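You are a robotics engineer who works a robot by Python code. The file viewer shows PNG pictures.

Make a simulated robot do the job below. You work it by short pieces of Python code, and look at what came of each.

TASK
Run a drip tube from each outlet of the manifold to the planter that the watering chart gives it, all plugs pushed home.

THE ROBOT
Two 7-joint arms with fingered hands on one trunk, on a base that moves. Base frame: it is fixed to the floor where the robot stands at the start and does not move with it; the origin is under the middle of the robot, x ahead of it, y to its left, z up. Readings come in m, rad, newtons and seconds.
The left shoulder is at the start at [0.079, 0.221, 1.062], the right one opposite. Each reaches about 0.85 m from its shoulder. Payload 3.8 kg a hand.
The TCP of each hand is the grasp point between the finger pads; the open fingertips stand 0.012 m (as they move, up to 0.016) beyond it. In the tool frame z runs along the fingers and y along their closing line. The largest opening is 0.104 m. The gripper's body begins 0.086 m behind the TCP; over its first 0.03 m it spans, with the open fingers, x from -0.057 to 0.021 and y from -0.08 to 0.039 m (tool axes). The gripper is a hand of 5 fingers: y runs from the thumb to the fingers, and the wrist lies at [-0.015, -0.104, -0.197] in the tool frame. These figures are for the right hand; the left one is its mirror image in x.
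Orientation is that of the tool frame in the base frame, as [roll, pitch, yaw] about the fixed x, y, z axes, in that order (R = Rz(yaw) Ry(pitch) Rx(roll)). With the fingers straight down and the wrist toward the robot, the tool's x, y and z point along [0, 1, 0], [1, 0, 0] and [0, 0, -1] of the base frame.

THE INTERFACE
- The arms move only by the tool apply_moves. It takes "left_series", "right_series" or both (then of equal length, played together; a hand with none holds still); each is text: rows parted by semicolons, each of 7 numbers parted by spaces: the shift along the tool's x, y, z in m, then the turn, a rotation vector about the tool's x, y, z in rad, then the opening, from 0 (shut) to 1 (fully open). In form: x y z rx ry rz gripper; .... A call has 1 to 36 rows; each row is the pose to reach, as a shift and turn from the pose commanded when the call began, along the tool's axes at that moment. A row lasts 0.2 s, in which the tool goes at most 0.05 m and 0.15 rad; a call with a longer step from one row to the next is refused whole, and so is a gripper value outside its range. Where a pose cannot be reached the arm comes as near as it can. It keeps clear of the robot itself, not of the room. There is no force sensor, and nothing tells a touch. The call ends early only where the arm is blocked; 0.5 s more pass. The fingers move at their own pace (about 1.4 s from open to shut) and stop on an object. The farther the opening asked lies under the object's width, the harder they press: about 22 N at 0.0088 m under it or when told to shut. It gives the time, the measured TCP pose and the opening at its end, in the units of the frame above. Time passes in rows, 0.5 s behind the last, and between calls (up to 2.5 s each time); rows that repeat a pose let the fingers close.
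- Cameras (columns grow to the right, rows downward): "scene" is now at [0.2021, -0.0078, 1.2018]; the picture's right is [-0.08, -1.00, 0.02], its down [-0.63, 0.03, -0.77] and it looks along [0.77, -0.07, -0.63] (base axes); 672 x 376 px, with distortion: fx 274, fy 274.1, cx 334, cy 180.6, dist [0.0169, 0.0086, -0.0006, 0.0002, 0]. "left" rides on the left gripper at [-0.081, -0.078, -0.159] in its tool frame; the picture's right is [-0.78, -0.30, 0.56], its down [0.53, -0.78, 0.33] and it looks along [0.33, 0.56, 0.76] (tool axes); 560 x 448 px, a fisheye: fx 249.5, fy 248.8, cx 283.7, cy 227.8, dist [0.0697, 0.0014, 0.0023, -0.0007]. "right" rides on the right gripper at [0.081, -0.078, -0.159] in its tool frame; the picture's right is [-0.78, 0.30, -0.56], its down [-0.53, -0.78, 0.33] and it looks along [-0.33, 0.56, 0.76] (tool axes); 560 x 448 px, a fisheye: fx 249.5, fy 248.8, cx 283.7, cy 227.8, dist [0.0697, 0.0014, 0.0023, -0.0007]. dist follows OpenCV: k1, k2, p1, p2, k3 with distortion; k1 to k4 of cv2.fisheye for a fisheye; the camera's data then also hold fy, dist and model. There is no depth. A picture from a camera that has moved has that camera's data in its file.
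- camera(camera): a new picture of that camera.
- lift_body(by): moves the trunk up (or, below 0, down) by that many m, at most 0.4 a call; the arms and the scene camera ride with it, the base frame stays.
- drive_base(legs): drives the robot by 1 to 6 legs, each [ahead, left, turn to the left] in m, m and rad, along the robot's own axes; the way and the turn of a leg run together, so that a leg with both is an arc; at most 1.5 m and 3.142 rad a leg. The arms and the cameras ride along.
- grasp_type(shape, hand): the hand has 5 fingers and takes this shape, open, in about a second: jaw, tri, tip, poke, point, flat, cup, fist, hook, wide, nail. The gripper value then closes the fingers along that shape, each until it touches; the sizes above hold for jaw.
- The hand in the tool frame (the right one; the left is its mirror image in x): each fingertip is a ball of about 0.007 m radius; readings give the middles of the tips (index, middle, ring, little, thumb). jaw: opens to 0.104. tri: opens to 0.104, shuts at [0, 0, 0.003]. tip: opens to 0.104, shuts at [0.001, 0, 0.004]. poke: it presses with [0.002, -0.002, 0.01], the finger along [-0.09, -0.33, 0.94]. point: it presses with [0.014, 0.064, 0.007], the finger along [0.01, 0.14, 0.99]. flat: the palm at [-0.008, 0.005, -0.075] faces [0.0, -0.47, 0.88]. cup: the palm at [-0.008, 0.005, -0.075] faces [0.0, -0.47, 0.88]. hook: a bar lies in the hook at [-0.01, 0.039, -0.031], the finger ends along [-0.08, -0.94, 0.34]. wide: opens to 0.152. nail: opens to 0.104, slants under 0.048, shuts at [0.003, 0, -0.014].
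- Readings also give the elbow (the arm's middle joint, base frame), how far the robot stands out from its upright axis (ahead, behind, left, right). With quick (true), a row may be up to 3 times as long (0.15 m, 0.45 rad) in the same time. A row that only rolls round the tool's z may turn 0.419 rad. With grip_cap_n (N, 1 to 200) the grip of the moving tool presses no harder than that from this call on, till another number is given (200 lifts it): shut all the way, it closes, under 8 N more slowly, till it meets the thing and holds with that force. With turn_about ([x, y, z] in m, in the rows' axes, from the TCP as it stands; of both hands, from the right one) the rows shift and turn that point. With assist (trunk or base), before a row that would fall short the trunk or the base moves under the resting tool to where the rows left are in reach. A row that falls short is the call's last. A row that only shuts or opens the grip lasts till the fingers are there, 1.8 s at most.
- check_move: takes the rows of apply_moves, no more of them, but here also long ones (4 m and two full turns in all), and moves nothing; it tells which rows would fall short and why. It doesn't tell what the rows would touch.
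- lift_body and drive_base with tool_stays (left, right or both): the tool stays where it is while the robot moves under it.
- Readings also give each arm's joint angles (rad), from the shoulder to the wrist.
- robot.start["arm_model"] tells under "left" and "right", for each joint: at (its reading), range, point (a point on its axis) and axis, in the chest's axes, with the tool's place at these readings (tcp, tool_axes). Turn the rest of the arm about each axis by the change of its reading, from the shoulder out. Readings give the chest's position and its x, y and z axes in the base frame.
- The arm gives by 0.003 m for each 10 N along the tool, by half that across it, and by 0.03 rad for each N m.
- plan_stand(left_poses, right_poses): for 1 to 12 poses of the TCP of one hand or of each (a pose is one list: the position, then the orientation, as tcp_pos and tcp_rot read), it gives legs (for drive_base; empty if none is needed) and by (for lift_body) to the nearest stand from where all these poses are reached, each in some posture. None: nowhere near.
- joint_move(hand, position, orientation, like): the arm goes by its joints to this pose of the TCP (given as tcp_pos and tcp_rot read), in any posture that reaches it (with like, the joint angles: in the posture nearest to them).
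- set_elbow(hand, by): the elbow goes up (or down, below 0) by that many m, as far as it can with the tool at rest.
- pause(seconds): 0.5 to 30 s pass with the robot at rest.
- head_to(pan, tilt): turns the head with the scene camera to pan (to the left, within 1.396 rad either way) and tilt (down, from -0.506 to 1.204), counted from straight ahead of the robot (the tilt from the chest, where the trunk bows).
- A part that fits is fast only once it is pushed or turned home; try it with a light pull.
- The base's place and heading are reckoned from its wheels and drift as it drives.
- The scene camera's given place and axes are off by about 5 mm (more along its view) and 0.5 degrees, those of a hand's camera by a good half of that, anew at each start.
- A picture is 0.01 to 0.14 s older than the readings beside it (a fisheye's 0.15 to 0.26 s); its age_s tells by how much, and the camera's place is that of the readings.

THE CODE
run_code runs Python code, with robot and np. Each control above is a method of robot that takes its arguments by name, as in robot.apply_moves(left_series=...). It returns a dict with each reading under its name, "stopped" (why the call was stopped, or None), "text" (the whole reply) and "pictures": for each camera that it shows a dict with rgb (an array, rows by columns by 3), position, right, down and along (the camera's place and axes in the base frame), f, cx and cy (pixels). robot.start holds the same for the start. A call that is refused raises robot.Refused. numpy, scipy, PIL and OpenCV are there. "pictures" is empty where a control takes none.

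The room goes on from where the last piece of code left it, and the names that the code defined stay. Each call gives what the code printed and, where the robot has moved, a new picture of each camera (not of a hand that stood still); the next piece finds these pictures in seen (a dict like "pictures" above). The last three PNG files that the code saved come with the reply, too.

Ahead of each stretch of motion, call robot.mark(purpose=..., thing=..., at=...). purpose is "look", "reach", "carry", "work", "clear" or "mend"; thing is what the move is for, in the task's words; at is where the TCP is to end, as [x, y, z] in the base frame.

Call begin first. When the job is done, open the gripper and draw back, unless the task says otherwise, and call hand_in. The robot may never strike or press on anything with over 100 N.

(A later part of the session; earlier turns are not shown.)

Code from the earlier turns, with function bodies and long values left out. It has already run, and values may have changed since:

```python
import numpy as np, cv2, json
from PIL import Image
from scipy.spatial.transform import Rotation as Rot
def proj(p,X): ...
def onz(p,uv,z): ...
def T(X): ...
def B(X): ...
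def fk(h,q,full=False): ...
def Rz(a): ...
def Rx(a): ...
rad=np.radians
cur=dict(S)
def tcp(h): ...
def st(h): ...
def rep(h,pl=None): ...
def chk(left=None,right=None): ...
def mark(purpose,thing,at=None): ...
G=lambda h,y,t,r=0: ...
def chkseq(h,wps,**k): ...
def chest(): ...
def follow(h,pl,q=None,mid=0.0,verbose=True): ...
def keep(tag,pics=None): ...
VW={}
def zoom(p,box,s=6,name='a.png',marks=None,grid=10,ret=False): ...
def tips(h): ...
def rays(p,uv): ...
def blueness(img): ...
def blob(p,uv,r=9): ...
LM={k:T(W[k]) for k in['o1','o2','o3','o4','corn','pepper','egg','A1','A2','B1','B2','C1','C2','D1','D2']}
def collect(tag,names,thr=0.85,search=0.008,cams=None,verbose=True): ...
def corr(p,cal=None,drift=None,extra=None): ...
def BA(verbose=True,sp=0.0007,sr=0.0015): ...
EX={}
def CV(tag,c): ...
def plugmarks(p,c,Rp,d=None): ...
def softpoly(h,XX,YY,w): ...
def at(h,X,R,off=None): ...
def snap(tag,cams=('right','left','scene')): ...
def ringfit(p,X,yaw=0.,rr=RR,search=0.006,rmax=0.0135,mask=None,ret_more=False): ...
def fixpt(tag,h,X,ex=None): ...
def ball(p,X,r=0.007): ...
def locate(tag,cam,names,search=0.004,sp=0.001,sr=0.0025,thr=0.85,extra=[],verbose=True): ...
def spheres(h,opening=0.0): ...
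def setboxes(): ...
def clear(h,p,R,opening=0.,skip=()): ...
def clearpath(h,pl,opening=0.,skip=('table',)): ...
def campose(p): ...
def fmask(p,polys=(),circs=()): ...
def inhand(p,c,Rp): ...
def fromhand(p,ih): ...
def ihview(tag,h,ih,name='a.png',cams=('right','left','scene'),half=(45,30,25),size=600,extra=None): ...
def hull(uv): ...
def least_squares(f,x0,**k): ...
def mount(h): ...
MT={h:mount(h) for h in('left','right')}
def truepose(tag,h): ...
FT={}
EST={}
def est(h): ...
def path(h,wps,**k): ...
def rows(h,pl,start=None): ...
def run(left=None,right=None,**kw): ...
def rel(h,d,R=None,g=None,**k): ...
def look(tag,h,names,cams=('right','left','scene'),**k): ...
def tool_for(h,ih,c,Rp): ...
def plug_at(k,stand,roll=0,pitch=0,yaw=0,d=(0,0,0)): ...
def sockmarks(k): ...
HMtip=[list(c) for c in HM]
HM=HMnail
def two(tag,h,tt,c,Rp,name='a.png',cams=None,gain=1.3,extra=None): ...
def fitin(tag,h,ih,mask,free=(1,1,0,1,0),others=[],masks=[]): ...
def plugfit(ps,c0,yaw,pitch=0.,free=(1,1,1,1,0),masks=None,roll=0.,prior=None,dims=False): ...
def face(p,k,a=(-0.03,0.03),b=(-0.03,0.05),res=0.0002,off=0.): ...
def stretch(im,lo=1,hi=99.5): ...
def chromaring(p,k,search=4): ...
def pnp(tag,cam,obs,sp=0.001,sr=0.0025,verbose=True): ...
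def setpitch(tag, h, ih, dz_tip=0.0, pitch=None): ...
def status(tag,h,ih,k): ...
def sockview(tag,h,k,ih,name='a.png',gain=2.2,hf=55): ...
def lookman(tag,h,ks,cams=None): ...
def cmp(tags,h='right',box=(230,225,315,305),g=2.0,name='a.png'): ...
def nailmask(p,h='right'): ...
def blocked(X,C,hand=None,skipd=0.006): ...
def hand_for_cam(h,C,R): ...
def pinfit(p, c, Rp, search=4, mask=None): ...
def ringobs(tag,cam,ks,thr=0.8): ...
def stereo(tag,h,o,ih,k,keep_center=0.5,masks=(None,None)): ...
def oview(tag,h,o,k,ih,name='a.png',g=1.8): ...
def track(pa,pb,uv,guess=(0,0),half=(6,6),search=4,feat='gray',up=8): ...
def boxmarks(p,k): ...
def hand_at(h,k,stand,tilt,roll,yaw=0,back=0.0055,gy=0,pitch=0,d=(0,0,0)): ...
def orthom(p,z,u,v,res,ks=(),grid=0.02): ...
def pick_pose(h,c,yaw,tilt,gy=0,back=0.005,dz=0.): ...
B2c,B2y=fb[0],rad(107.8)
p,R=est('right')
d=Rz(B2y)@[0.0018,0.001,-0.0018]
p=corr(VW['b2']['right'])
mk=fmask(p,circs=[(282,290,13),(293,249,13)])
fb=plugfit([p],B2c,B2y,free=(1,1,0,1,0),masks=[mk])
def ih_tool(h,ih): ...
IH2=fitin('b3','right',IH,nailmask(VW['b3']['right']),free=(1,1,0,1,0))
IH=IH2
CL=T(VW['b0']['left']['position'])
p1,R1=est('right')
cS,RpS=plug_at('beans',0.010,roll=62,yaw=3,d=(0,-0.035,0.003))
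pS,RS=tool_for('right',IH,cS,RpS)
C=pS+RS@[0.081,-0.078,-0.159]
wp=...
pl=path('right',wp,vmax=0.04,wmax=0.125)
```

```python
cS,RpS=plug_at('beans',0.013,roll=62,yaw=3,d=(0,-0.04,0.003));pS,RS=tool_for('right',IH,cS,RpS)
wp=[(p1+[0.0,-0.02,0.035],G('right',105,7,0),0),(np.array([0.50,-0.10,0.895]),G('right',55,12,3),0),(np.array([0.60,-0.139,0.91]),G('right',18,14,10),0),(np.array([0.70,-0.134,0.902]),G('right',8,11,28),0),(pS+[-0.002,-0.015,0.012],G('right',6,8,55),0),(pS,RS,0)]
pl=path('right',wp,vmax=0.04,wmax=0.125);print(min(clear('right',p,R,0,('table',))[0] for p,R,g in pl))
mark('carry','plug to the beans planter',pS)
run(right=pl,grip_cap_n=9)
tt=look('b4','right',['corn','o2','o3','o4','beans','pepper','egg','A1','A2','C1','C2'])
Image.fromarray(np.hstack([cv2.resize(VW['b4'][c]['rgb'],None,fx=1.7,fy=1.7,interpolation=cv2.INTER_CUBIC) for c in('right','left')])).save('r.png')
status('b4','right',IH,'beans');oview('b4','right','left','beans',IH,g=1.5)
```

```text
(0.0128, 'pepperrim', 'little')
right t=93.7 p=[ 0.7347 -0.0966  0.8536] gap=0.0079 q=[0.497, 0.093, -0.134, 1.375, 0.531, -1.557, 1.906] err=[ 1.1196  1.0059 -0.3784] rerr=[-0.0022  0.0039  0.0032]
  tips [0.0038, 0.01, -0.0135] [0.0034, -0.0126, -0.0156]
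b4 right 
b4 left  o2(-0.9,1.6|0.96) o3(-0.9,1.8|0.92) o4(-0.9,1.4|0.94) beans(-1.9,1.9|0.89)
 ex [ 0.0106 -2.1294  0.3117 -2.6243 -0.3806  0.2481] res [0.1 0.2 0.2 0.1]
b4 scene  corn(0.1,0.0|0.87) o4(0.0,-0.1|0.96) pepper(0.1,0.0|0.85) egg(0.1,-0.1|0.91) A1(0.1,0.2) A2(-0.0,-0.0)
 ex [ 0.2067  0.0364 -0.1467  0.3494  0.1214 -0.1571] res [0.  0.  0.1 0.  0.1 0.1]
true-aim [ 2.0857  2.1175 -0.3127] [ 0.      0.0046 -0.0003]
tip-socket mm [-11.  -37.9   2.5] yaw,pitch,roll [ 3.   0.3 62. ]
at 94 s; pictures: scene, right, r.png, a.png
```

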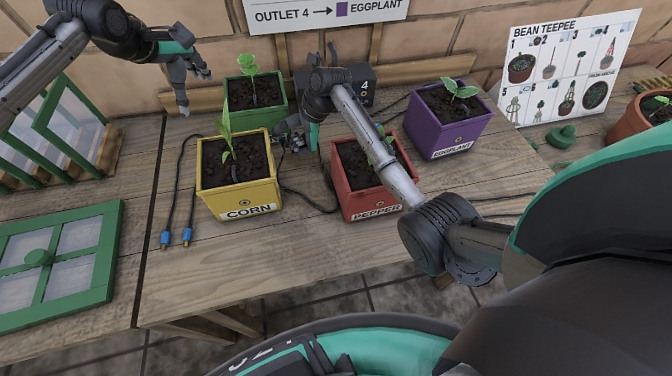

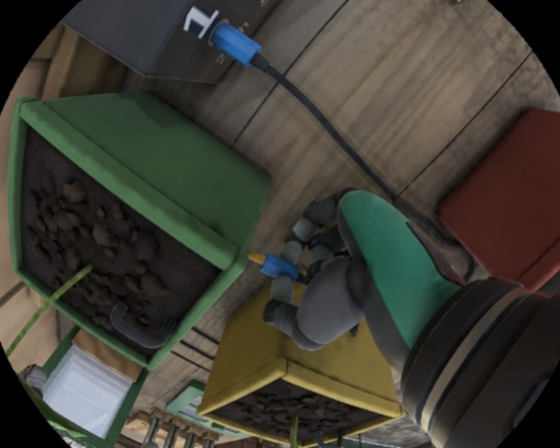

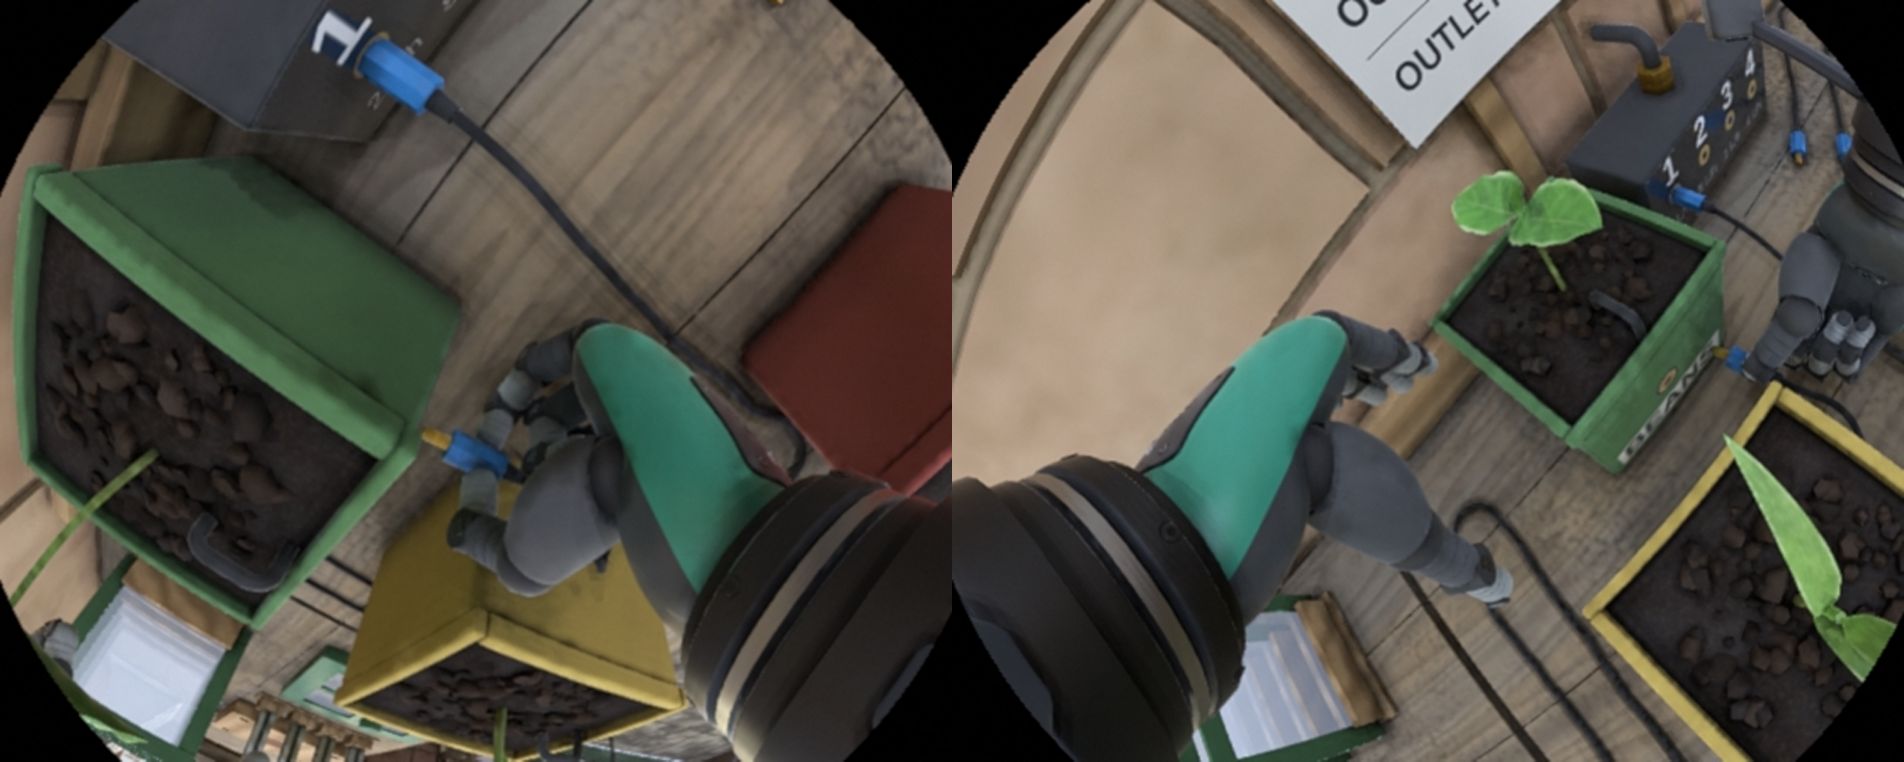

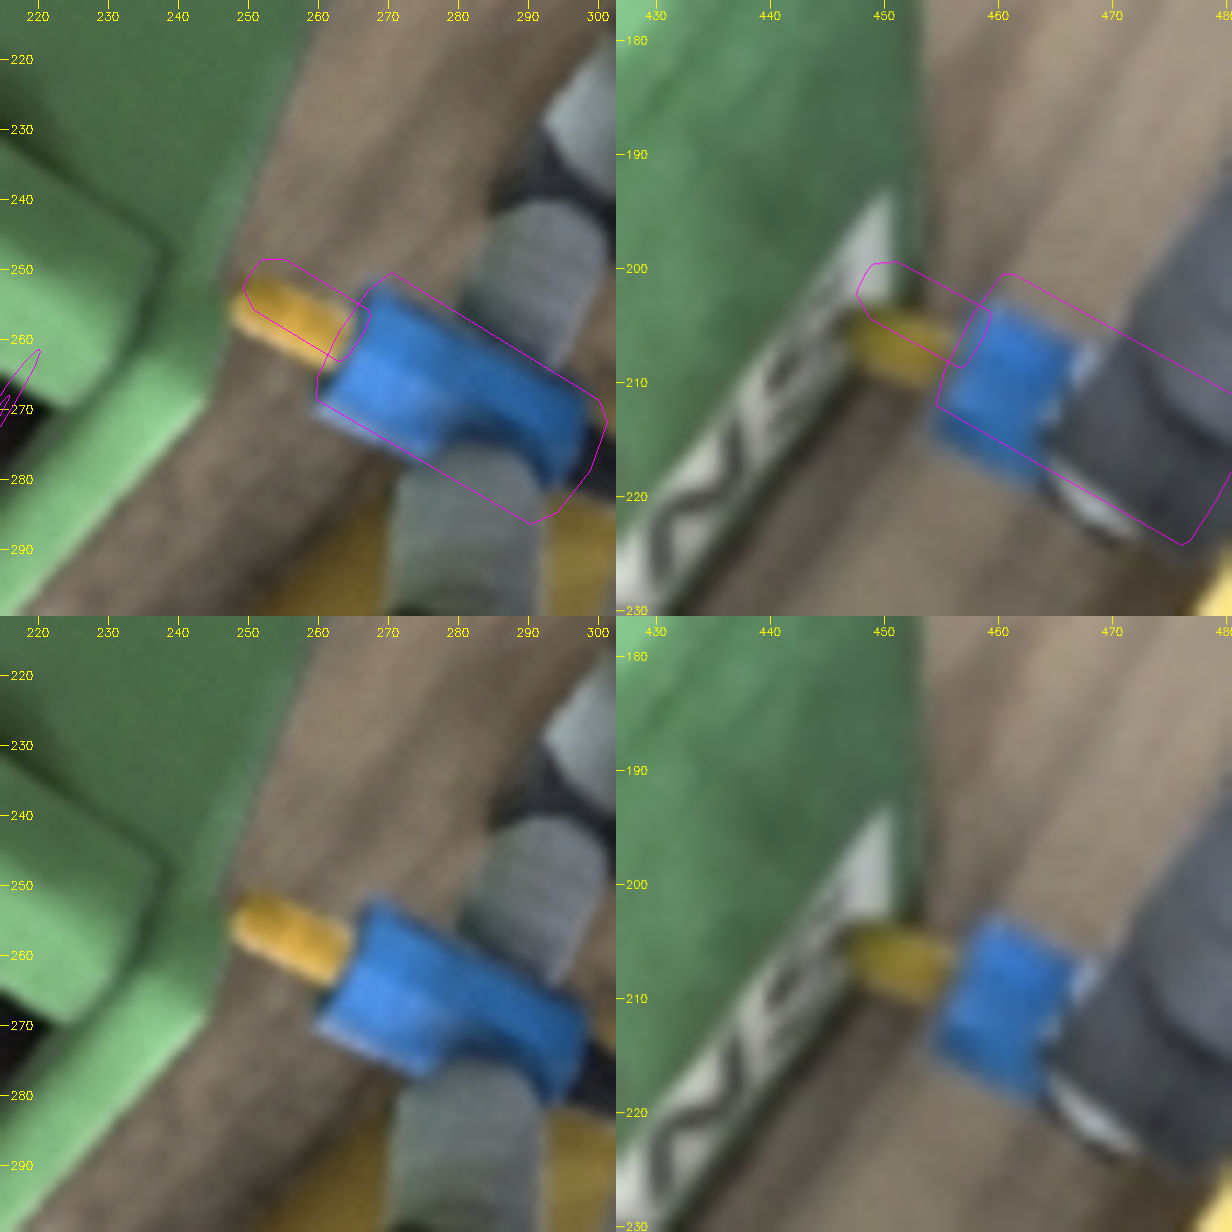

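```python
p=CV('b4','right');cB1=LM['o1']-[0.0131,0,0]
a=zoom(p,(180,0,280,90),8,marks=plugmarks(p,cB1,Rz(0))+sockmarks('o1')(p),ret=True);b=zoom(p,(180,0,280,90),8,ret=True)
Image.fromarray(np.clip(np.hstack([a,b])*1.4,0,255).astype(np.uint8)).save('a.png')
a=zoom(p,(130,220,330,420),4,marks=boxmarks(p,'cornrim')[1:]+boxmarks(p,'beansrim')[1:],ret=True)
q=CV('b4','left');b=zoom(q,(400,130,500,230),8,marks=boxmarks(q,'cornrim')[1:]+boxmarks(q,'beansrim')[1:],ret=True)
Image.fromarray(np.clip(np.hstack([a,b])*1.4,0,255).astype(np.uint8)).save('b.png')
mR=nailmask(p);mL=fmask(q,polys=[[(463,219),(466,210),(470,200),(490,190),(490,235),(468,235)],[(435,213),(451,192),(452,202),(446,203),(444,209),(430,228),(425,228)]])
IHb=stereo('b4','right','left',IH,'beans',masks=(None,mL))
```

```text
right pin [256.09 257.17] shift [-1.9  1.9] 0.9
left pin [452.07 206.9 ] shift [-1.2  3.2] 0.96
pin moved [-0.3079  3.3977 -1.5316] [array([0.2, 0. ]), array([-0.2, -0. ])]
tip-socket mm [-11.3 -34.    0.8] yaw,pitch,roll [ 8.1  2.6 62. ]
at 94 s; pictures: a.png, b.png
```

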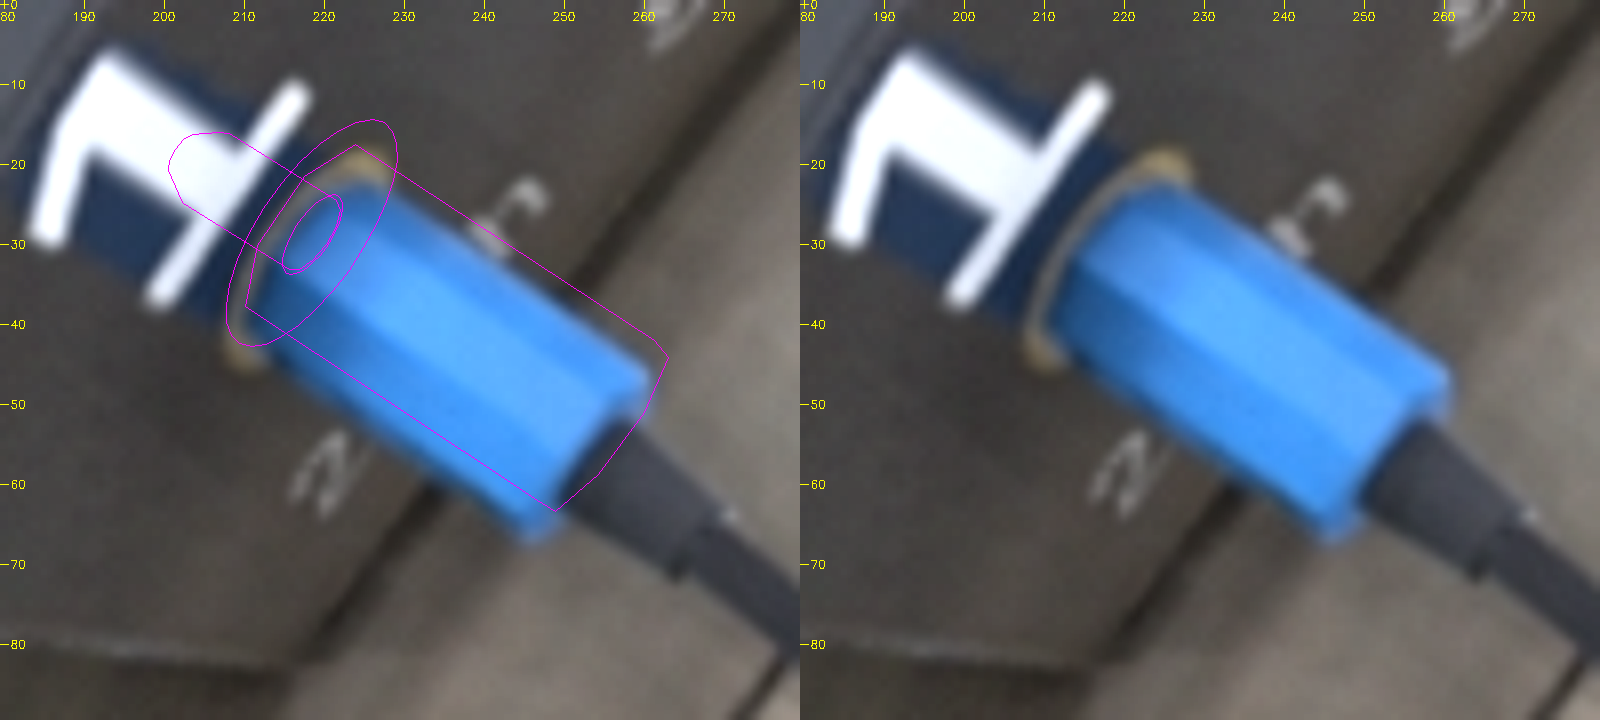

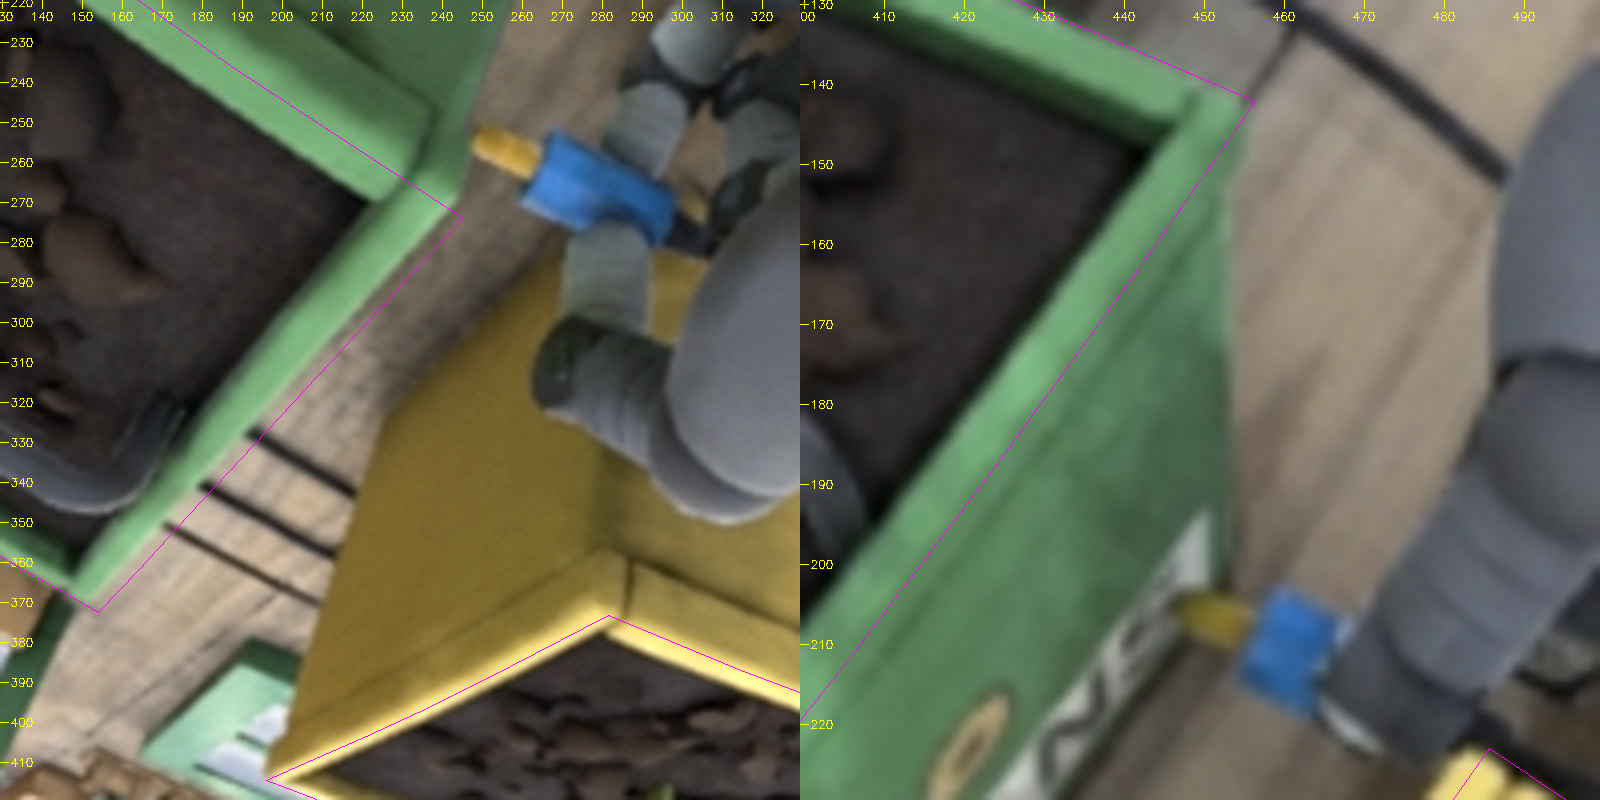

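```python
q=CV('b4','left');s=CV('b4','scene')
Xc=T(onz(q,(446.6,144.6),0.926));print('inner corner',Xc)
LM['bc']=Xc
pnp('b4','right',[('o1',(217.7,31.8),0.4),('bc',(223.7,270.3),1.0)])
EST['right']=truepose('b4','right');print(EST['right'][0],tcp('right')[0])
IHb=stereo('b4','right','left',IH,'beans',masks=(None,mL))
IHc=fitin('b4','right',IHb,mR,free=(1,1,1,1,1),others=['left'],masks=[mL]);status('b4','right',IHc,'beans')
print(ih_tool('right',IHc)[0]*1000)
oview('b4','right','left','beans',IHc,g=1.5)
```

```text
inner corner [ 0.7826 -0.1321  0.926 ]
b4 right ex [-0.3934 -1.2489  2.6519 -1.7858 -0.4558 -0.1279] res [[0.2, -0.3], [-0.6, 2.0]]
[ 0.7351 -0.0969  0.8561] [ 0.7347 -0.0966  0.8536]
right pin [256.09 257.17] shift [-1.9  1.9] 0.9
left pin [451.97 206.9 ] shift [-2.5  4.9] 0.96
pin moved [-0.7846  4.6748 -3.3406] [array([-0.5, -0.1]), array([0.4, 0.1])]
tip-socket mm [-12.5 -33.9   1.1] yaw,pitch,roll [10.1  5.3 61.9]
plug [ 0.7408 -0.1074  0.8645] yaw 9.5 pitch 5.1 rms 0.82 shift [-0.2247  0.3997 -0.7321] dyaw -0.6 px c [279.2411 269.3758] tip [249.0149 252.9351]
tip-socket mm [-12.6 -33.8   0.5] yaw,pitch,roll [ 9.5  5.1 61.9]
[  6.8531  -2.1138 -12.7009]
at 94 s; pictures: a.png
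```

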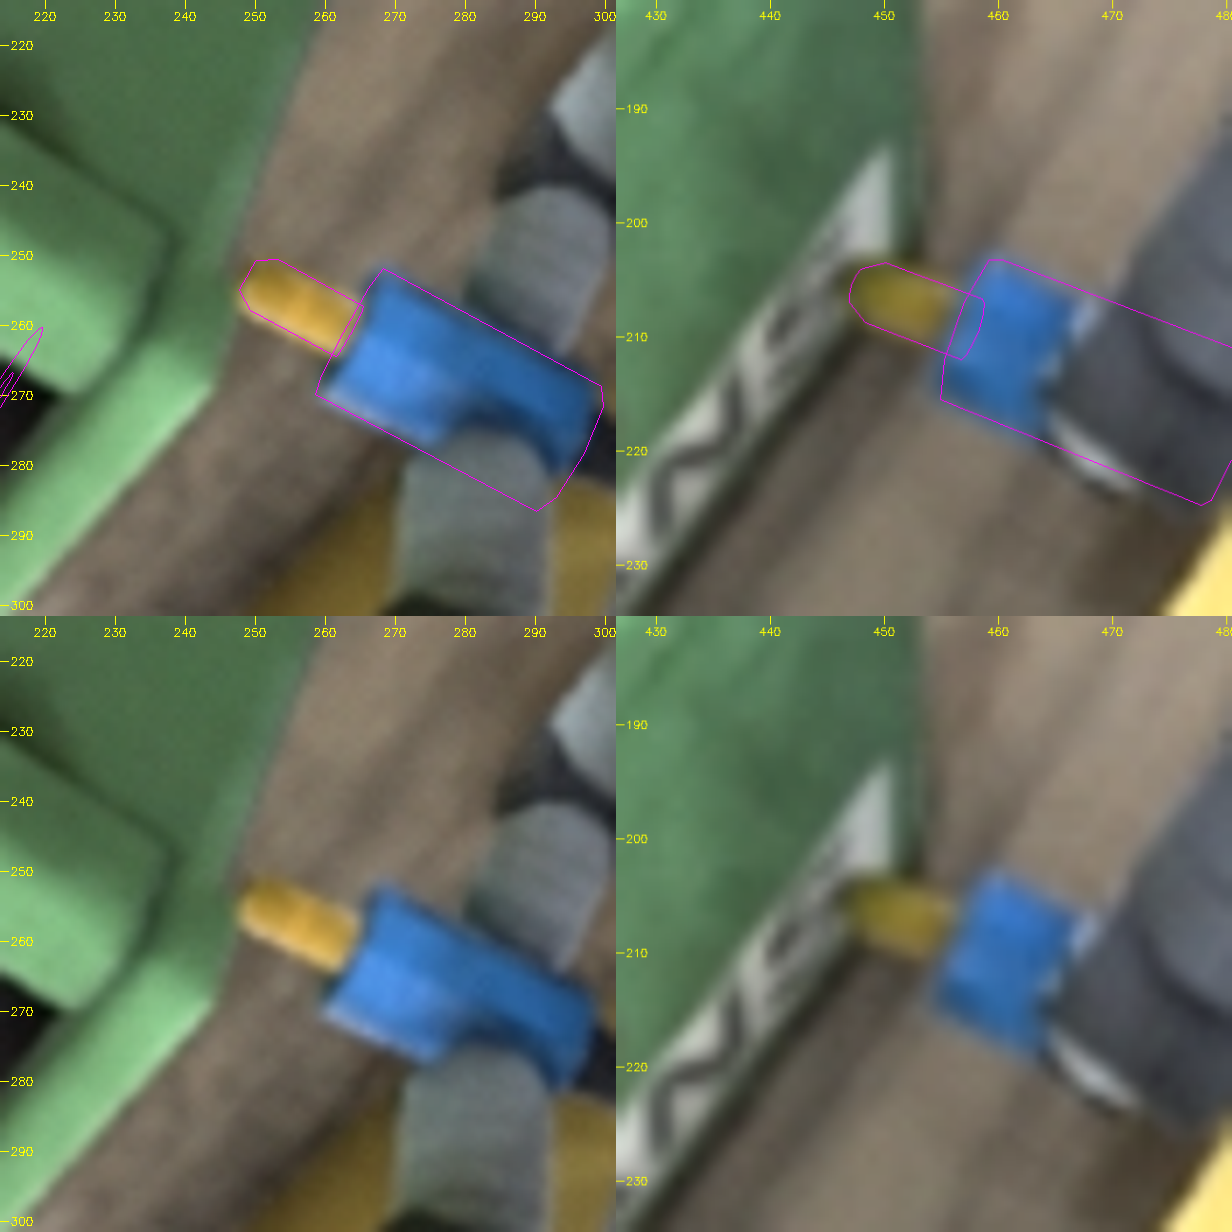

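```python
IH=IHc
for roll in(56,62,68):
 for yw,pt in((9.5,5),(7,2),(5,2),(3,0)):
    a,b=tool_for('right',IH,*plug_at('beans',0.004,roll=roll,yaw=yw,pitch=pt));o1_=clear('right',a,b)[0]
    c,Rp=plug_at('beans',0.004,roll=roll,yaw=yw,pitch=pt);P=c-0.005*Rp[:,0];dd=LM['beans']-[0.018,0,0]-P
    print(roll,yw,pt,o1_,clear('right',a+dd*0.5,b)[0],clear('right',a+dd,b)[:2],np.round(dd*1000,1))
```

```text
56 9.5 5 (0.0067, 'corn', 'ring') (0.007, 'corn', 'little') [(0.0002, 'beans', 'index'), (0.0046, 'beansrim', 'thumb')] [15.6  4.9 -2.6]
56 7 2 (0.004, 'corn', 'ring') (0.0044, 'corn', 'little') [(0.0028, 'corn', 'little'), (0.0034, 'beans', 'index')] [15.9  3.7 -1.1]
56 5 2 (0.0018, 'corn', 'ring') (0.0023, 'corn', 'little') [(0.001, 'corn', 'little'), (0.0058, 'beans', 'index')] [16.   2.6 -1.1]
56 3 0 (-0.0004, 'corn', 'ring') (0.0001, 'corn', 'little') [(-0.0007, 'corn', 'little'), (0.0069, 'beans', 'index')] [16.1  1.6  0. ]
62 9.5 5 (0.0077, 'corn', 'ring') (0.0082, 'corn', 'little') [(0.0008, 'beans', 'index'), (0.0041, 'beansrim', 'thumb')] [15.6  4.9 -2.6]
62 7 2 (0.005, 'corn', 'ring') (0.0057, 'corn', 'little') [(0.0037, 'beans', 'index'), (0.004, 'corn', 'little')] [15.9  3.7 -1.1]
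62 5 2 (0.0028, 'corn', 'ring') (0.0036, 'corn', 'little') [(0.0023, 'corn', 'little'), (0.006, 'beans', 'index')] [16.   2.6 -1.1]
62 3 0 (0.0006, 'corn', 'ring') (0.0014, 'corn', 'little') [(0.0006, 'corn', 'little'), (0.0071, 'beans', 'index')] [16.1  1.6  0. ]
68 9.5 5 (0.0063, 'corn', 'ring') (0.0073, 'corn', 'ring') [(0.0015, 'beans', 'index'), (0.0036, 'beansrim', 'thumb')] [15.6  4.9 -2.6]
68 7 2 (0.0035, 'corn', 'ring') (0.0055, 'corn', 'ring') [(0.0038, 'corn', 'little'), (0.004, 'beans', 'index')] [15.9  3.7 -1.1]
68 5 2 (0.0013, 'corn', 'ring') (0.0034, 'corn', 'little') [(0.0021, 'corn', 'little'), (0.0063, 'beans', 'index')] [16.   2.6 -1.1]
68 3 0 (-0.0009, 'corn', 'ring') (0.0011, 'corn', 'little') [(0.0003, 'corn', 'little'), (0.0072, 'beans', 'index')] [16.1  1.6  0. ]
at 94 s; pictures: none, as the robot has not moved
```

```python
pS,RS=tool_for('right',IH,*plug_at('beans',0.0045,roll=62,yaw=7,pitch=2))
mark('carry','plug to the beans planter',pS)
pl=path('right',[(pS+[-0.001,-0.014,0],RS,0),(pS,RS,0)],n=4,smooth=0.008);clearpath('right',pl)
run(right=pl)
snap('b5');FT['b5']={x:np.array(cur[x+'_fingertips']) for x in('left','right')}
locate('b5','left',['o2','o3','o4','beans'])
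uv1,q1=track(VW['b4']['right'],VW['b5']['right'],(223.7,270.3),guess=np.round(proj(corr(VW['b5']['right']),B(LM['bc']))-proj(corr(VW['b4']['right']),B(LM['bc']))),half=(7,7),search=8);print(uv1,q1)
oview('b5','right','left','beans',IH,g=1.5);status('b5','right',IH,'beans')
```

```text
1 [ 0.737 -0.093  0.856] [(0.0142, 'corn', 'thumb'), (0.0158, 'cornrim', 'thumb')]
2 [ 0.741 -0.08   0.855] [(0.012, 'cornrim', 'thumb'), (0.0137, 'corn', 'thumb')]
3 [ 0.743 -0.066  0.854] [(0.0079, 'cornrim', 'thumb'), (0.0095, 'corn', 'ring')]
4 [ 0.744 -0.062  0.854] [(0.0049, 'corn', 'ring'), (0.0062, 'cornrim', 'thumb')]
right t=95.7 p=[ 0.7443 -0.0613  0.8509] gap=0.0080 q=[0.541, 0.183, -0.354, 1.353, 0.637, -1.384, 2.077] err=[ 0.5398  0.4929 -3.1773] rerr=[ 0.0031 -0.0062  0.0045]
  tips [0.0046, 0.0104, -0.0137] [0.002, -0.013, -0.0148]
b5 left  o2(-0.8,1.8|0.96) o3(-0.7,2.0|0.92)
 ex [-0.0196 -0.9345  0.881  -3.6425 -1.135  -1.0789] res [0.  0.1]
[ 46.375 -48.625] 0.9890020489692688
tip-socket mm [-3.5  0.9 -2.5] yaw,pitch,roll [ 7.4  1.7 62.2]
at 97 s; pictures: scene, right, a.png
```

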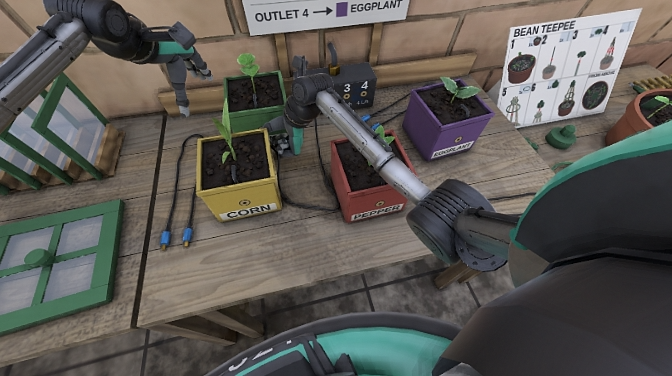

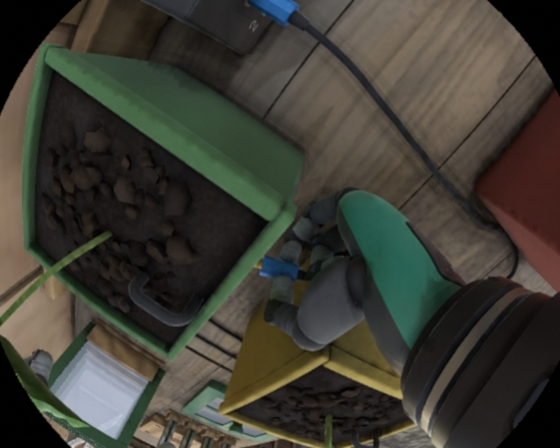

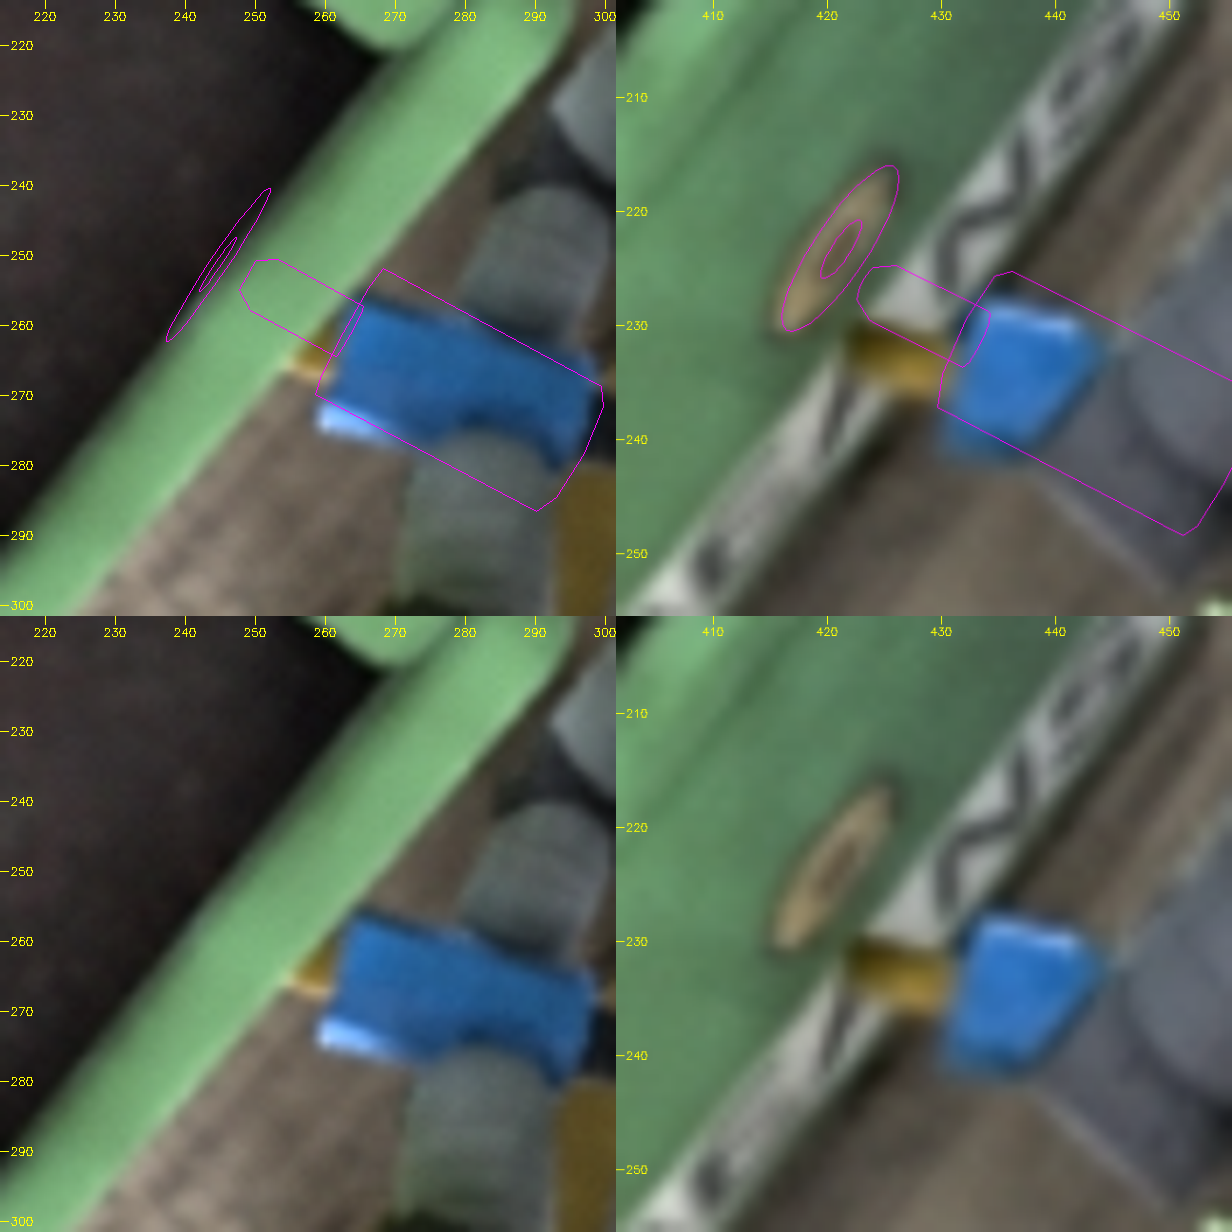

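```python
q=corr(VW['b5']['left']);mk=fmask(q,polys=[[(421,233),(421,229),(427,221),(440,205),(460,230),(440,250)]])
f=ringfit(q,LM['beans'],0.,search=0.004,mask=mk);print(f[0],f[1])
pnp('b5','left',[('beans',f[0],0.15)]+ringobs('b5','left',['o2','o3']))
# right camera: carry the pose over from b4 by tracked points
def ptsfrom(tag,cam,uvz): return [T(onz(CV(tag,cam),uv,z)) for uv,z in uvz]
def retrack(ta,tb,cam,Xs,half=7,search=5,thr=0.85,sg=0.3):
    obs=[];pa,pb=CV(ta,cam),corr(VW[tb][cam],extra=EX.get((ta,cam)))
    for X in Xs:
        ua,ub=proj(pa,B(X)),proj(pb,B(X));d,qq=track(pa,pb,ua,guess=ub-ua,half=(half,half),search=search)
        if qq>thr: obs.append((np.array(X),ua+d,sg))
        else: print('lost',X,round(qq,2))
    return obs
XR=ptsfrom('b4','right',[((223.7,270.3),0.926),((271,178),0.8016),((437,210),0.8016),((286,377),0.926),((150,364),0.926),((23,111),0.926),((199,413),0.926)])
print(np.round(XR,4));pnp('b5','right',retrack('b4','b5','right',XR),sp=0.002,sr=0.004);print(truepose('b5','right')[0])
EST['right']=truepose('b5','right')
p=CV('b5','right');q=CV('b5','left')
mR=nailmask(p)&fmask(p,polys=[[(268,248),(254,267),(240,284),(225,260),(250,235)]])
mL=fmask(q,polys=[[(438,242),(445,233),(444,222),(470,215),(470,260),(440,260)],[(423,228.5),(431,229),(433,226),(445,210),(425,205),(410,225),(410,232),(420,229)],[(420,235),(427,238),(415,255),(408,248)]])
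c,Rp=fromhand(p,IH);ih0=inhand(p,c+[0,0.001,0],Rz(rad(12))@Rp)
IHd=fitin('b5','right',ih0,mR,free=(1,1,1,1,1),others=['left'],masks=[mL]);status('b5','right',IHd,'beans');print(ih_tool('right',IHd)[0]*1000)
oview('b5','right','left','beans',IHd,g=1.5)
pL0,RL0=est('left');RL=G('left',-150,0);pL=hand_for_cam('left',[0.725,0.14,1.015],RL);print(pL)
plL=path('left',[(np.array([0.82,0.095,0.95]),G('left',-128,0),1),(pL,RL,1)]);chk(left=plL)
HMs=HM;HM=HMtip;clearpath('left',plL,0.05,());HM=HMs
```

```text
[420.3941 223.7891] 0.770756735213364
o2 [-0.8  1.8] 0.96; o3 [-0.7  2. ] 0.92; b5 left ex [ 0.0514 -2.3318  0.4542 -3.1975 -0.3049  1.3862] res [[0.1, -0.0], [-0.1, 0.1], [-0.1, -0.1]]
[[ 0.783  -0.1333  0.926 ]
 [ 0.7808 -0.1381  0.8016]
 [ 0.6427 -0.2155  0.8016]
 [ 0.7075 -0.0803  0.926 ]
 [ 0.7818 -0.0076  0.926 ]
 [ 0.9068 -0.1376  0.926 ]
 [ 0.7132  0.0516  0.926 ]]
lost [ 0.9068 -0.1376  0.926 ] 0.78
lost [0.7132 0.0516 0.926 ] 0.73
b5 right ex [-1.3239 -0.0017  0.351  -0.5563  9.3068 -3.4515] res [[-0.2, -0.2], [-1.6, 0.1], [0.1, 1.5], [2.0, 0.8], [0.3, -1.4]]
[ 0.7425 -0.0604  0.8524]
plug [ 0.7479 -0.0718  0.8623] yaw 20.0 pitch -1.4 rms 0.93 shift [ 0.5475 -1.5744  1.3382] dyaw 0.7 px c [278.8028 269.6102] tip [245.5415 259.8986]
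tip-socket mm [-6.6  6.3  1.1] yaw,pitch,roll [20.  -1.4 62.3]
[  7.6374  -2.9767 -13.7309]
[0.8341 0.113  0.856 ]
left hand would fall short: row 5, 6, 7, 8 (row 5: the arm is stretched; short by 0.005 m and 0.017 rad; the last pose is in reach with the trunk moved by -0.2 m; with assist the robot looks for a place from which the rows are in reach)
left fingertips at the last pose, as now bent (base frame): [[0.828, 0.223, 0.851], [0.842, 0.234, 0.85], [0.855, 0.244, 0.854], [0.865, 0.256, 0.873], [0.756, 0.315, 0.853]]
1 [0.803 0.051 0.974] [(0.0457, 'beansrim', 'index'), (0.0493, 'beans', 'index')]
2 [0.808 0.065 0.966] [(0.0455, 'beansrim', 'index'), (0.0495, 'beans', 'index')]
3 [0.815 0.082 0.955] [(0.048, 'beansrim', 'index'), (0.052, 'beans', 'index')]
4 [0.821 0.094 0.938] [(0.0494, 'beansrim', 'index'), (0.0532, 'beans', 'index')]
5 [0.825 0.102 0.913] [(0.0471, 'beansrim', 'index'), (0.0509, 'beans', 'index')]
6 [0.83  0.107 0.885] [(0.0477, 'beansrim', 'index'), (0.0512, 'beans', 'index')]
7 [0.833 0.112 0.863] [(0.0503, 'wall', 'little'), (0.0515, 'table', 'index')]
8 [0.834 0.113 0.856] [(0.0441, 'table', 'index'), (0.049, 'wall', 'little')]
at 98 s; pictures: scene, a.png
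```

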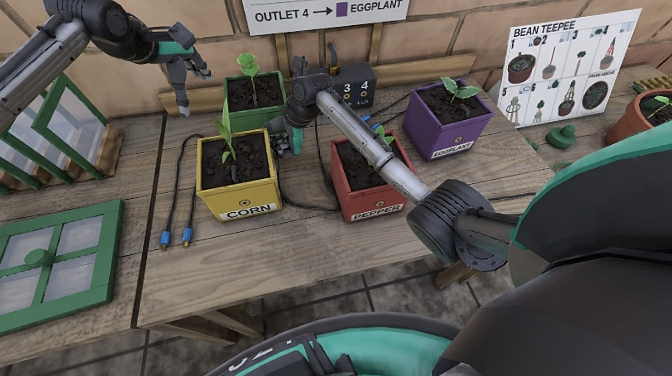

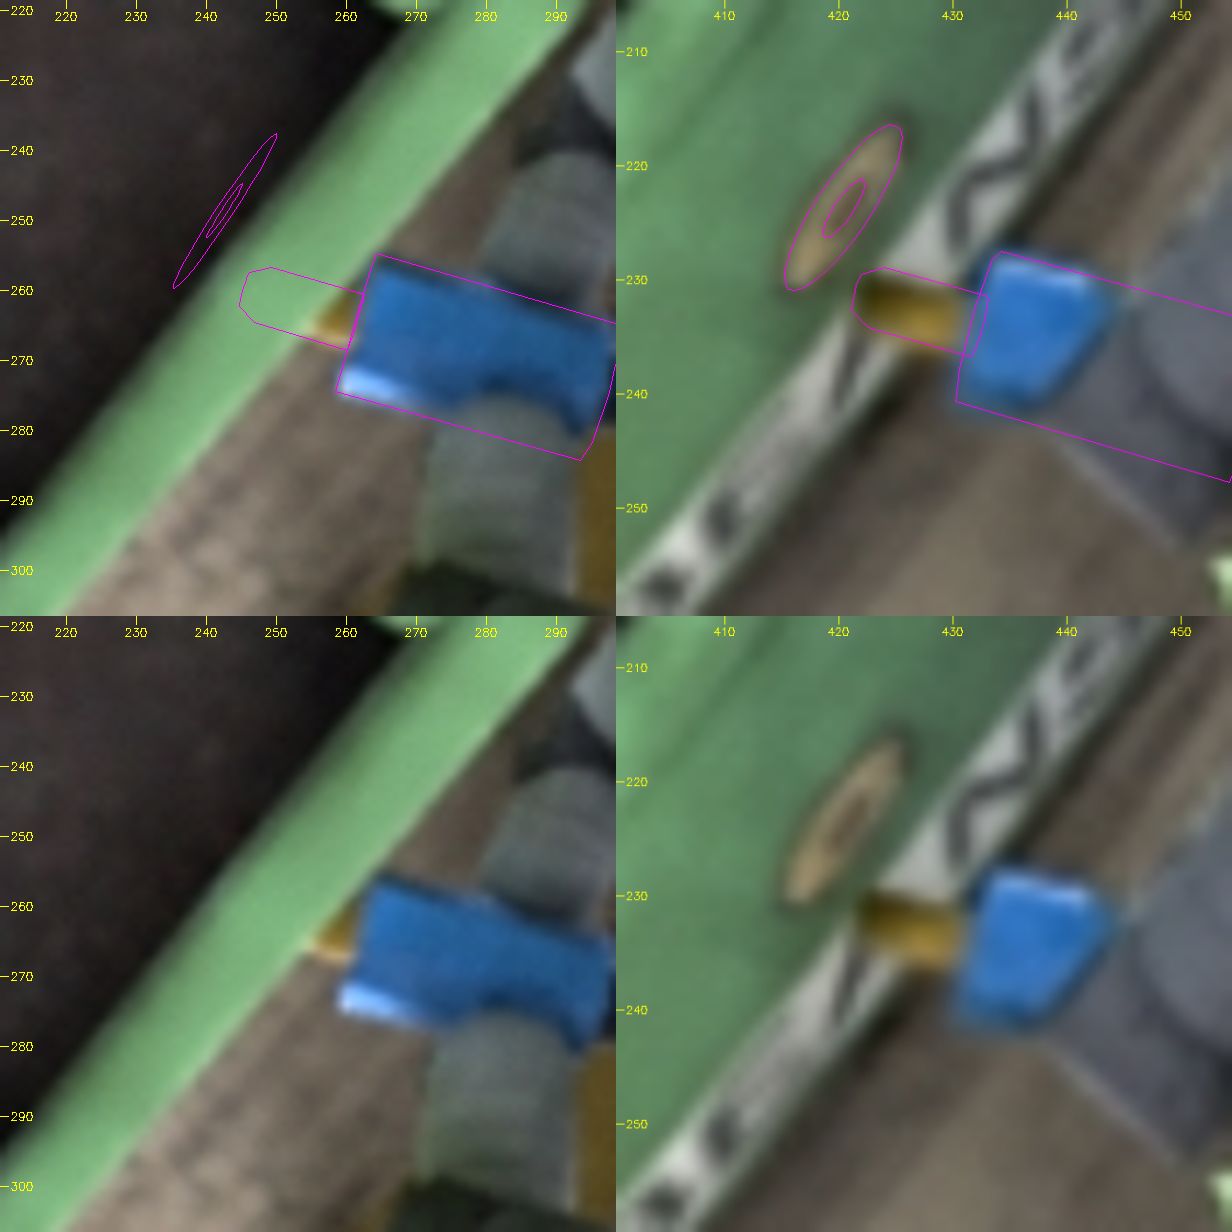

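```python
IH=IHd
pc,Rc=chest();qL=np.array(cur['left_joint angles']);shL=Rc@fk('left',qL,True)[2][1]+pc;print(shL)
def viewsearch(h,X,Cs,Gs,maxang=40,top=8,shape_open=0.05):
    global HM
    pc,Rc=chest();q0=np.array(cur[h+'_joint angles']);sh=Rc@fk(h,q0,True)[2][1]+pc;p0,R0=est(h);out=[];sx=-1 if h=='right' else 1
    HMs=HM;HM=HMtip if shape_open>0.02 else HMs
    for C in Cs:
        C=np.array(C);d=(X-C)/np.linalg.norm(X-C)
        for g in Gs:
            R=G(h,*g);ang=np.degrees(np.arccos(d@(R@[0.33*sx,0.56,0.76])));p=hand_for_cam(h,C,R)
            sw=np.linalg.norm(p+R@[0.015*sx,-0.104,-0.197]-sh)
            if ang>maxang or not 0.3<sw<0.595: continue
            cl=clear(h,p,R,shape_open)[0]
            if cl[0]<0.025: continue
            s=spheres(h,shape_open);s=s[s[:,4]!=9];Xs=p+s[:,:3]@R.T;t=np.clip((Xs-C)@d,0,1);bl=(np.linalg.norm(Xs-C-t[:,None]*d,axis=1)-s[:,3]).min()
            if bl<0.015: continue
            cost=np.linalg.norm(p-p0)/0.3+np.linalg.norm(Rot.from_matrix(R@R0.T).as_rotvec())+ang/60
            out.append((round(cost,2),C.tolist(),g,round(ang),round(sw,3),cl,round(bl,3),np.round(p,3).tolist()))
    HM=HMs
    for o in sorted(out)[:top]: print(o)
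viewsearch('left',LM['beans'],[(u,v,z) for u in(0.71,0.73) for v,z in((0.12,1.0),(0.15,1.02),(0.18,1.04))],[(y,t,r) for y in(-110,-130,-150,-170) for t in(-15,0,15,30) for r in(-30,-15,0,15,30)],maxang=42)
```

```text
[0.1546 0.1223 1.2386]
at 98 s; pictures: none, as the robot has not moved
```

```python
Gs=[(y,t,r) for y in range(-200,-29,17) for t in(-30,-15,0,15,30,45,60) for r in(-45,-30,-15,0,15,30,45)]
for C in[(0.70,0.12,1.02),(0.70,0.15,1.05),(0.72,0.12,1.02),(0.68,0.15,1.07)]:
    print(C,blocked(LM['beans']-[0.004,0,0],np.array(C),('right',*est('right'))));viewsearch('left',LM['beans'],[C],Gs,maxang=48,top=4)
```

```text
(0.7, 0.12, 1.02) (np.float64(0.0077221577360299665), 'beans')
(np.float64(1.68), [0.7, 0.12, 1.02], (-98, 30, 0), 38, np.float64(0.592), (0.0304, 'table', 'index'), np.float64(0.061), [0.776, 0.1, 0.842])
(np.float64(1.98), [0.7, 0.12, 1.02], (-81, 45, 15), 43, np.float64(0.587), (0.0498, 'table', 'thumb'), np.float64(0.061), [0.826, 0.084, 0.876])
(np.float64(2.03), [0.7, 0.12, 1.02], (-81, 30, 0), 47, np.float64(0.563), (0.0304, 'table', 'index'), np.float64(0.061), [0.779, 0.123, 0.842])
(np.float64(2.32), [0.7, 0.12, 1.02], (-64, 60, 0), 40, np.float64(0.566), (0.0267, 'corn', 'thumb'), np.float64(0.055), [0.813, 0.067, 0.87])
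(0.7, 0.15, 1.05) (np.float64(0.007487013597918646), 'beans')
(np.float64(1.61), [0.7, 0.15, 1.05], (-98, 45, 0), 26, np.float64(0.594), (0.0325, 'corn', 'thumb'), np.float64(0.061), [0.77, 0.085, 0.88])
(np.float64(1.66), [0.7, 0.15, 1.05], (-98, 30, 0), 38, np.float64(0.587), (0.0417, 'frames', 'wrist'), np.float64(0.061), [0.776, 0.13, 0.872])
(np.float64(1.66), [0.7, 0.15, 1.05], (-98, 30, 15), 42, np.float64(0.593), (0.0379, 'frames', 'wrist'), np.float64(0.061), [0.819, 0.124, 0.898])
(np.float64(1.8), [0.7, 0.15, 1.05], (-98, 45, -15), 27, np.float64(0.582), (0.0387, 'corn', 'thumb'), np.float64(0.061), [0.723, 0.091, 0.866])
(0.72, 0.12, 1.02) (np.float64(0.0072814019184555545), 'beans')
(np.float64(2.01), [0.72, 0.12, 1.02], (-81, 45, 0), 39, np.float64(0.592), (0.0285, 'corn', 'thumb'), np.float64(0.061), [0.806, 0.078, 0.85])
(np.float64(2.39), [0.72, 0.12, 1.02], (-64, 60, 0), 43, np.float64(0.583), (0.0333, 'beans', 'thumb'), np.float64(0.058), [0.833, 0.067, 0.87])
(0.68, 0.15, 1.07) (np.float64(0.007779715609348037), 'beans')
code99:11: RuntimeWarning: invalid value encountered in arccos
  R=G(h,*g);ang=np.degrees(np.arccos(d@(R@[0.33*sx,0.56,0.76])));p=hand_for_cam(h,C,R)
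(np.float64(1.34), [0.68, 0.15, 1.07], (-115, 30, 0), 25, np.float64(0.59), (0.0541, 'frames', 'wrist'), np.float64(0.061), [0.747, 0.109, 0.892])
(np.float64(1.35), [0.68, 0.15, 1.07], (-115, 15, 0), 37, np.float64(0.582), (0.0517, 'frames', 'wrist'), np.float64(0.061), [0.766, 0.151, 0.895])
(np.float64(1.35), [0.68, 0.15, 1.07], (-115, 15, 15), 38, np.float64(0.583), (0.0569, 'frames', 'wrist'), np.float64(0.061), [0.805, 0.133, 0.922])
(np.float64(1.36), [0.68, 0.15, 1.07], (-115, 45, 0), 13, np.float64(0.594), (0.0313, 'cornrim', 'thumb'), np.float64(0.051), [0.727, 0.067, 0.9])
at 98 s; pictures: none, as the robot has not moved
```

```python
viewsearch('left',LM['beans'],[(0.69,0.14,1.04)],[(-106,32,0),(-102,32,0)],maxang=48)
RL=G('left',-104,32,0);pL=hand_for_cam('left',[0.688,0.14,1.04],RL)
plL=path('left',[(np.array([0.785,0.10,0.93]),G('left',-107,15),1),(pL,RL,1)])
HMs=HM;HM=HMtip;print(min(clear('left',p,R,0.05)[0] for p,R,g in plL));HM=HMs
qq=follow('left',plL[-1:])
mark('look','plug at the beans socket',pL)
run(left=plL)
snap('b6');FT['b6']={x:np.array(cur[x+'_fingertips']) for x in('left','right')}
Image.fromarray(cv2.resize(VW['b6']['left']['rgb'],None,fx=2,fy=2,interpolation=cv2.INTER_CUBIC)).save('l.png')
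pnp('b6','right',retrack('b5','b6','right',XR),sp=0.002,sr=0.004);print(truepose('b6','right')[0])
oview('b6','right','left','beans',IH,g=1.5)
```

```text
(np.float64(1.52), [0.69, 0.14, 1.04], (-106, 32, 0), 31, np.float64(0.593), (0.0495, 'frames', 'wrist'), np.float64(0.061), [0.761, 0.104, 0.862])
(np.float64(1.58), [0.69, 0.14, 1.04], (-102, 32, 0), 33, np.float64(0.587), (0.0509, 'table', 'index'), np.float64(0.061), [0.763, 0.109, 0.862])
(0.0404, 'cornrim', 'thumb')
1 [0.76  0.106 0.862] [ 0.94  0.4  -0.82  0.87  1.52 -0.92 -0.24] e0.000 sw0.588 el [0.36 0.25 1.08] wr [0.69 0.25 1.02]
left t=100.1 p=[0.7567 0.1053 0.8596] gap=0.1037 q=[0.908, 0.391, -0.759, 0.89, 1.464, -0.939, -0.23] err=[-3.1892 -0.6879 -2.6369] rerr=[ 0.0033 -0.0013  0.001 ]
  tips [-0.0061, 0.0589, 0.0025] [-0.0001, -0.0585, 0.0015]
b6 right ex [-1.7372 -0.0615  0.5308 -1.0444  7.8826 -3.5484] res [[-0.2, 0.2], [0.0, 0.1], [0.1, -0.3], [-0.1, 0.1], [0.1, 0.1], [0.3, -0.2], [-0.1, 0.1]]
[ 0.7423 -0.0605  0.8525]
at 100 s; pictures: scene, left, l.png, a.png
```

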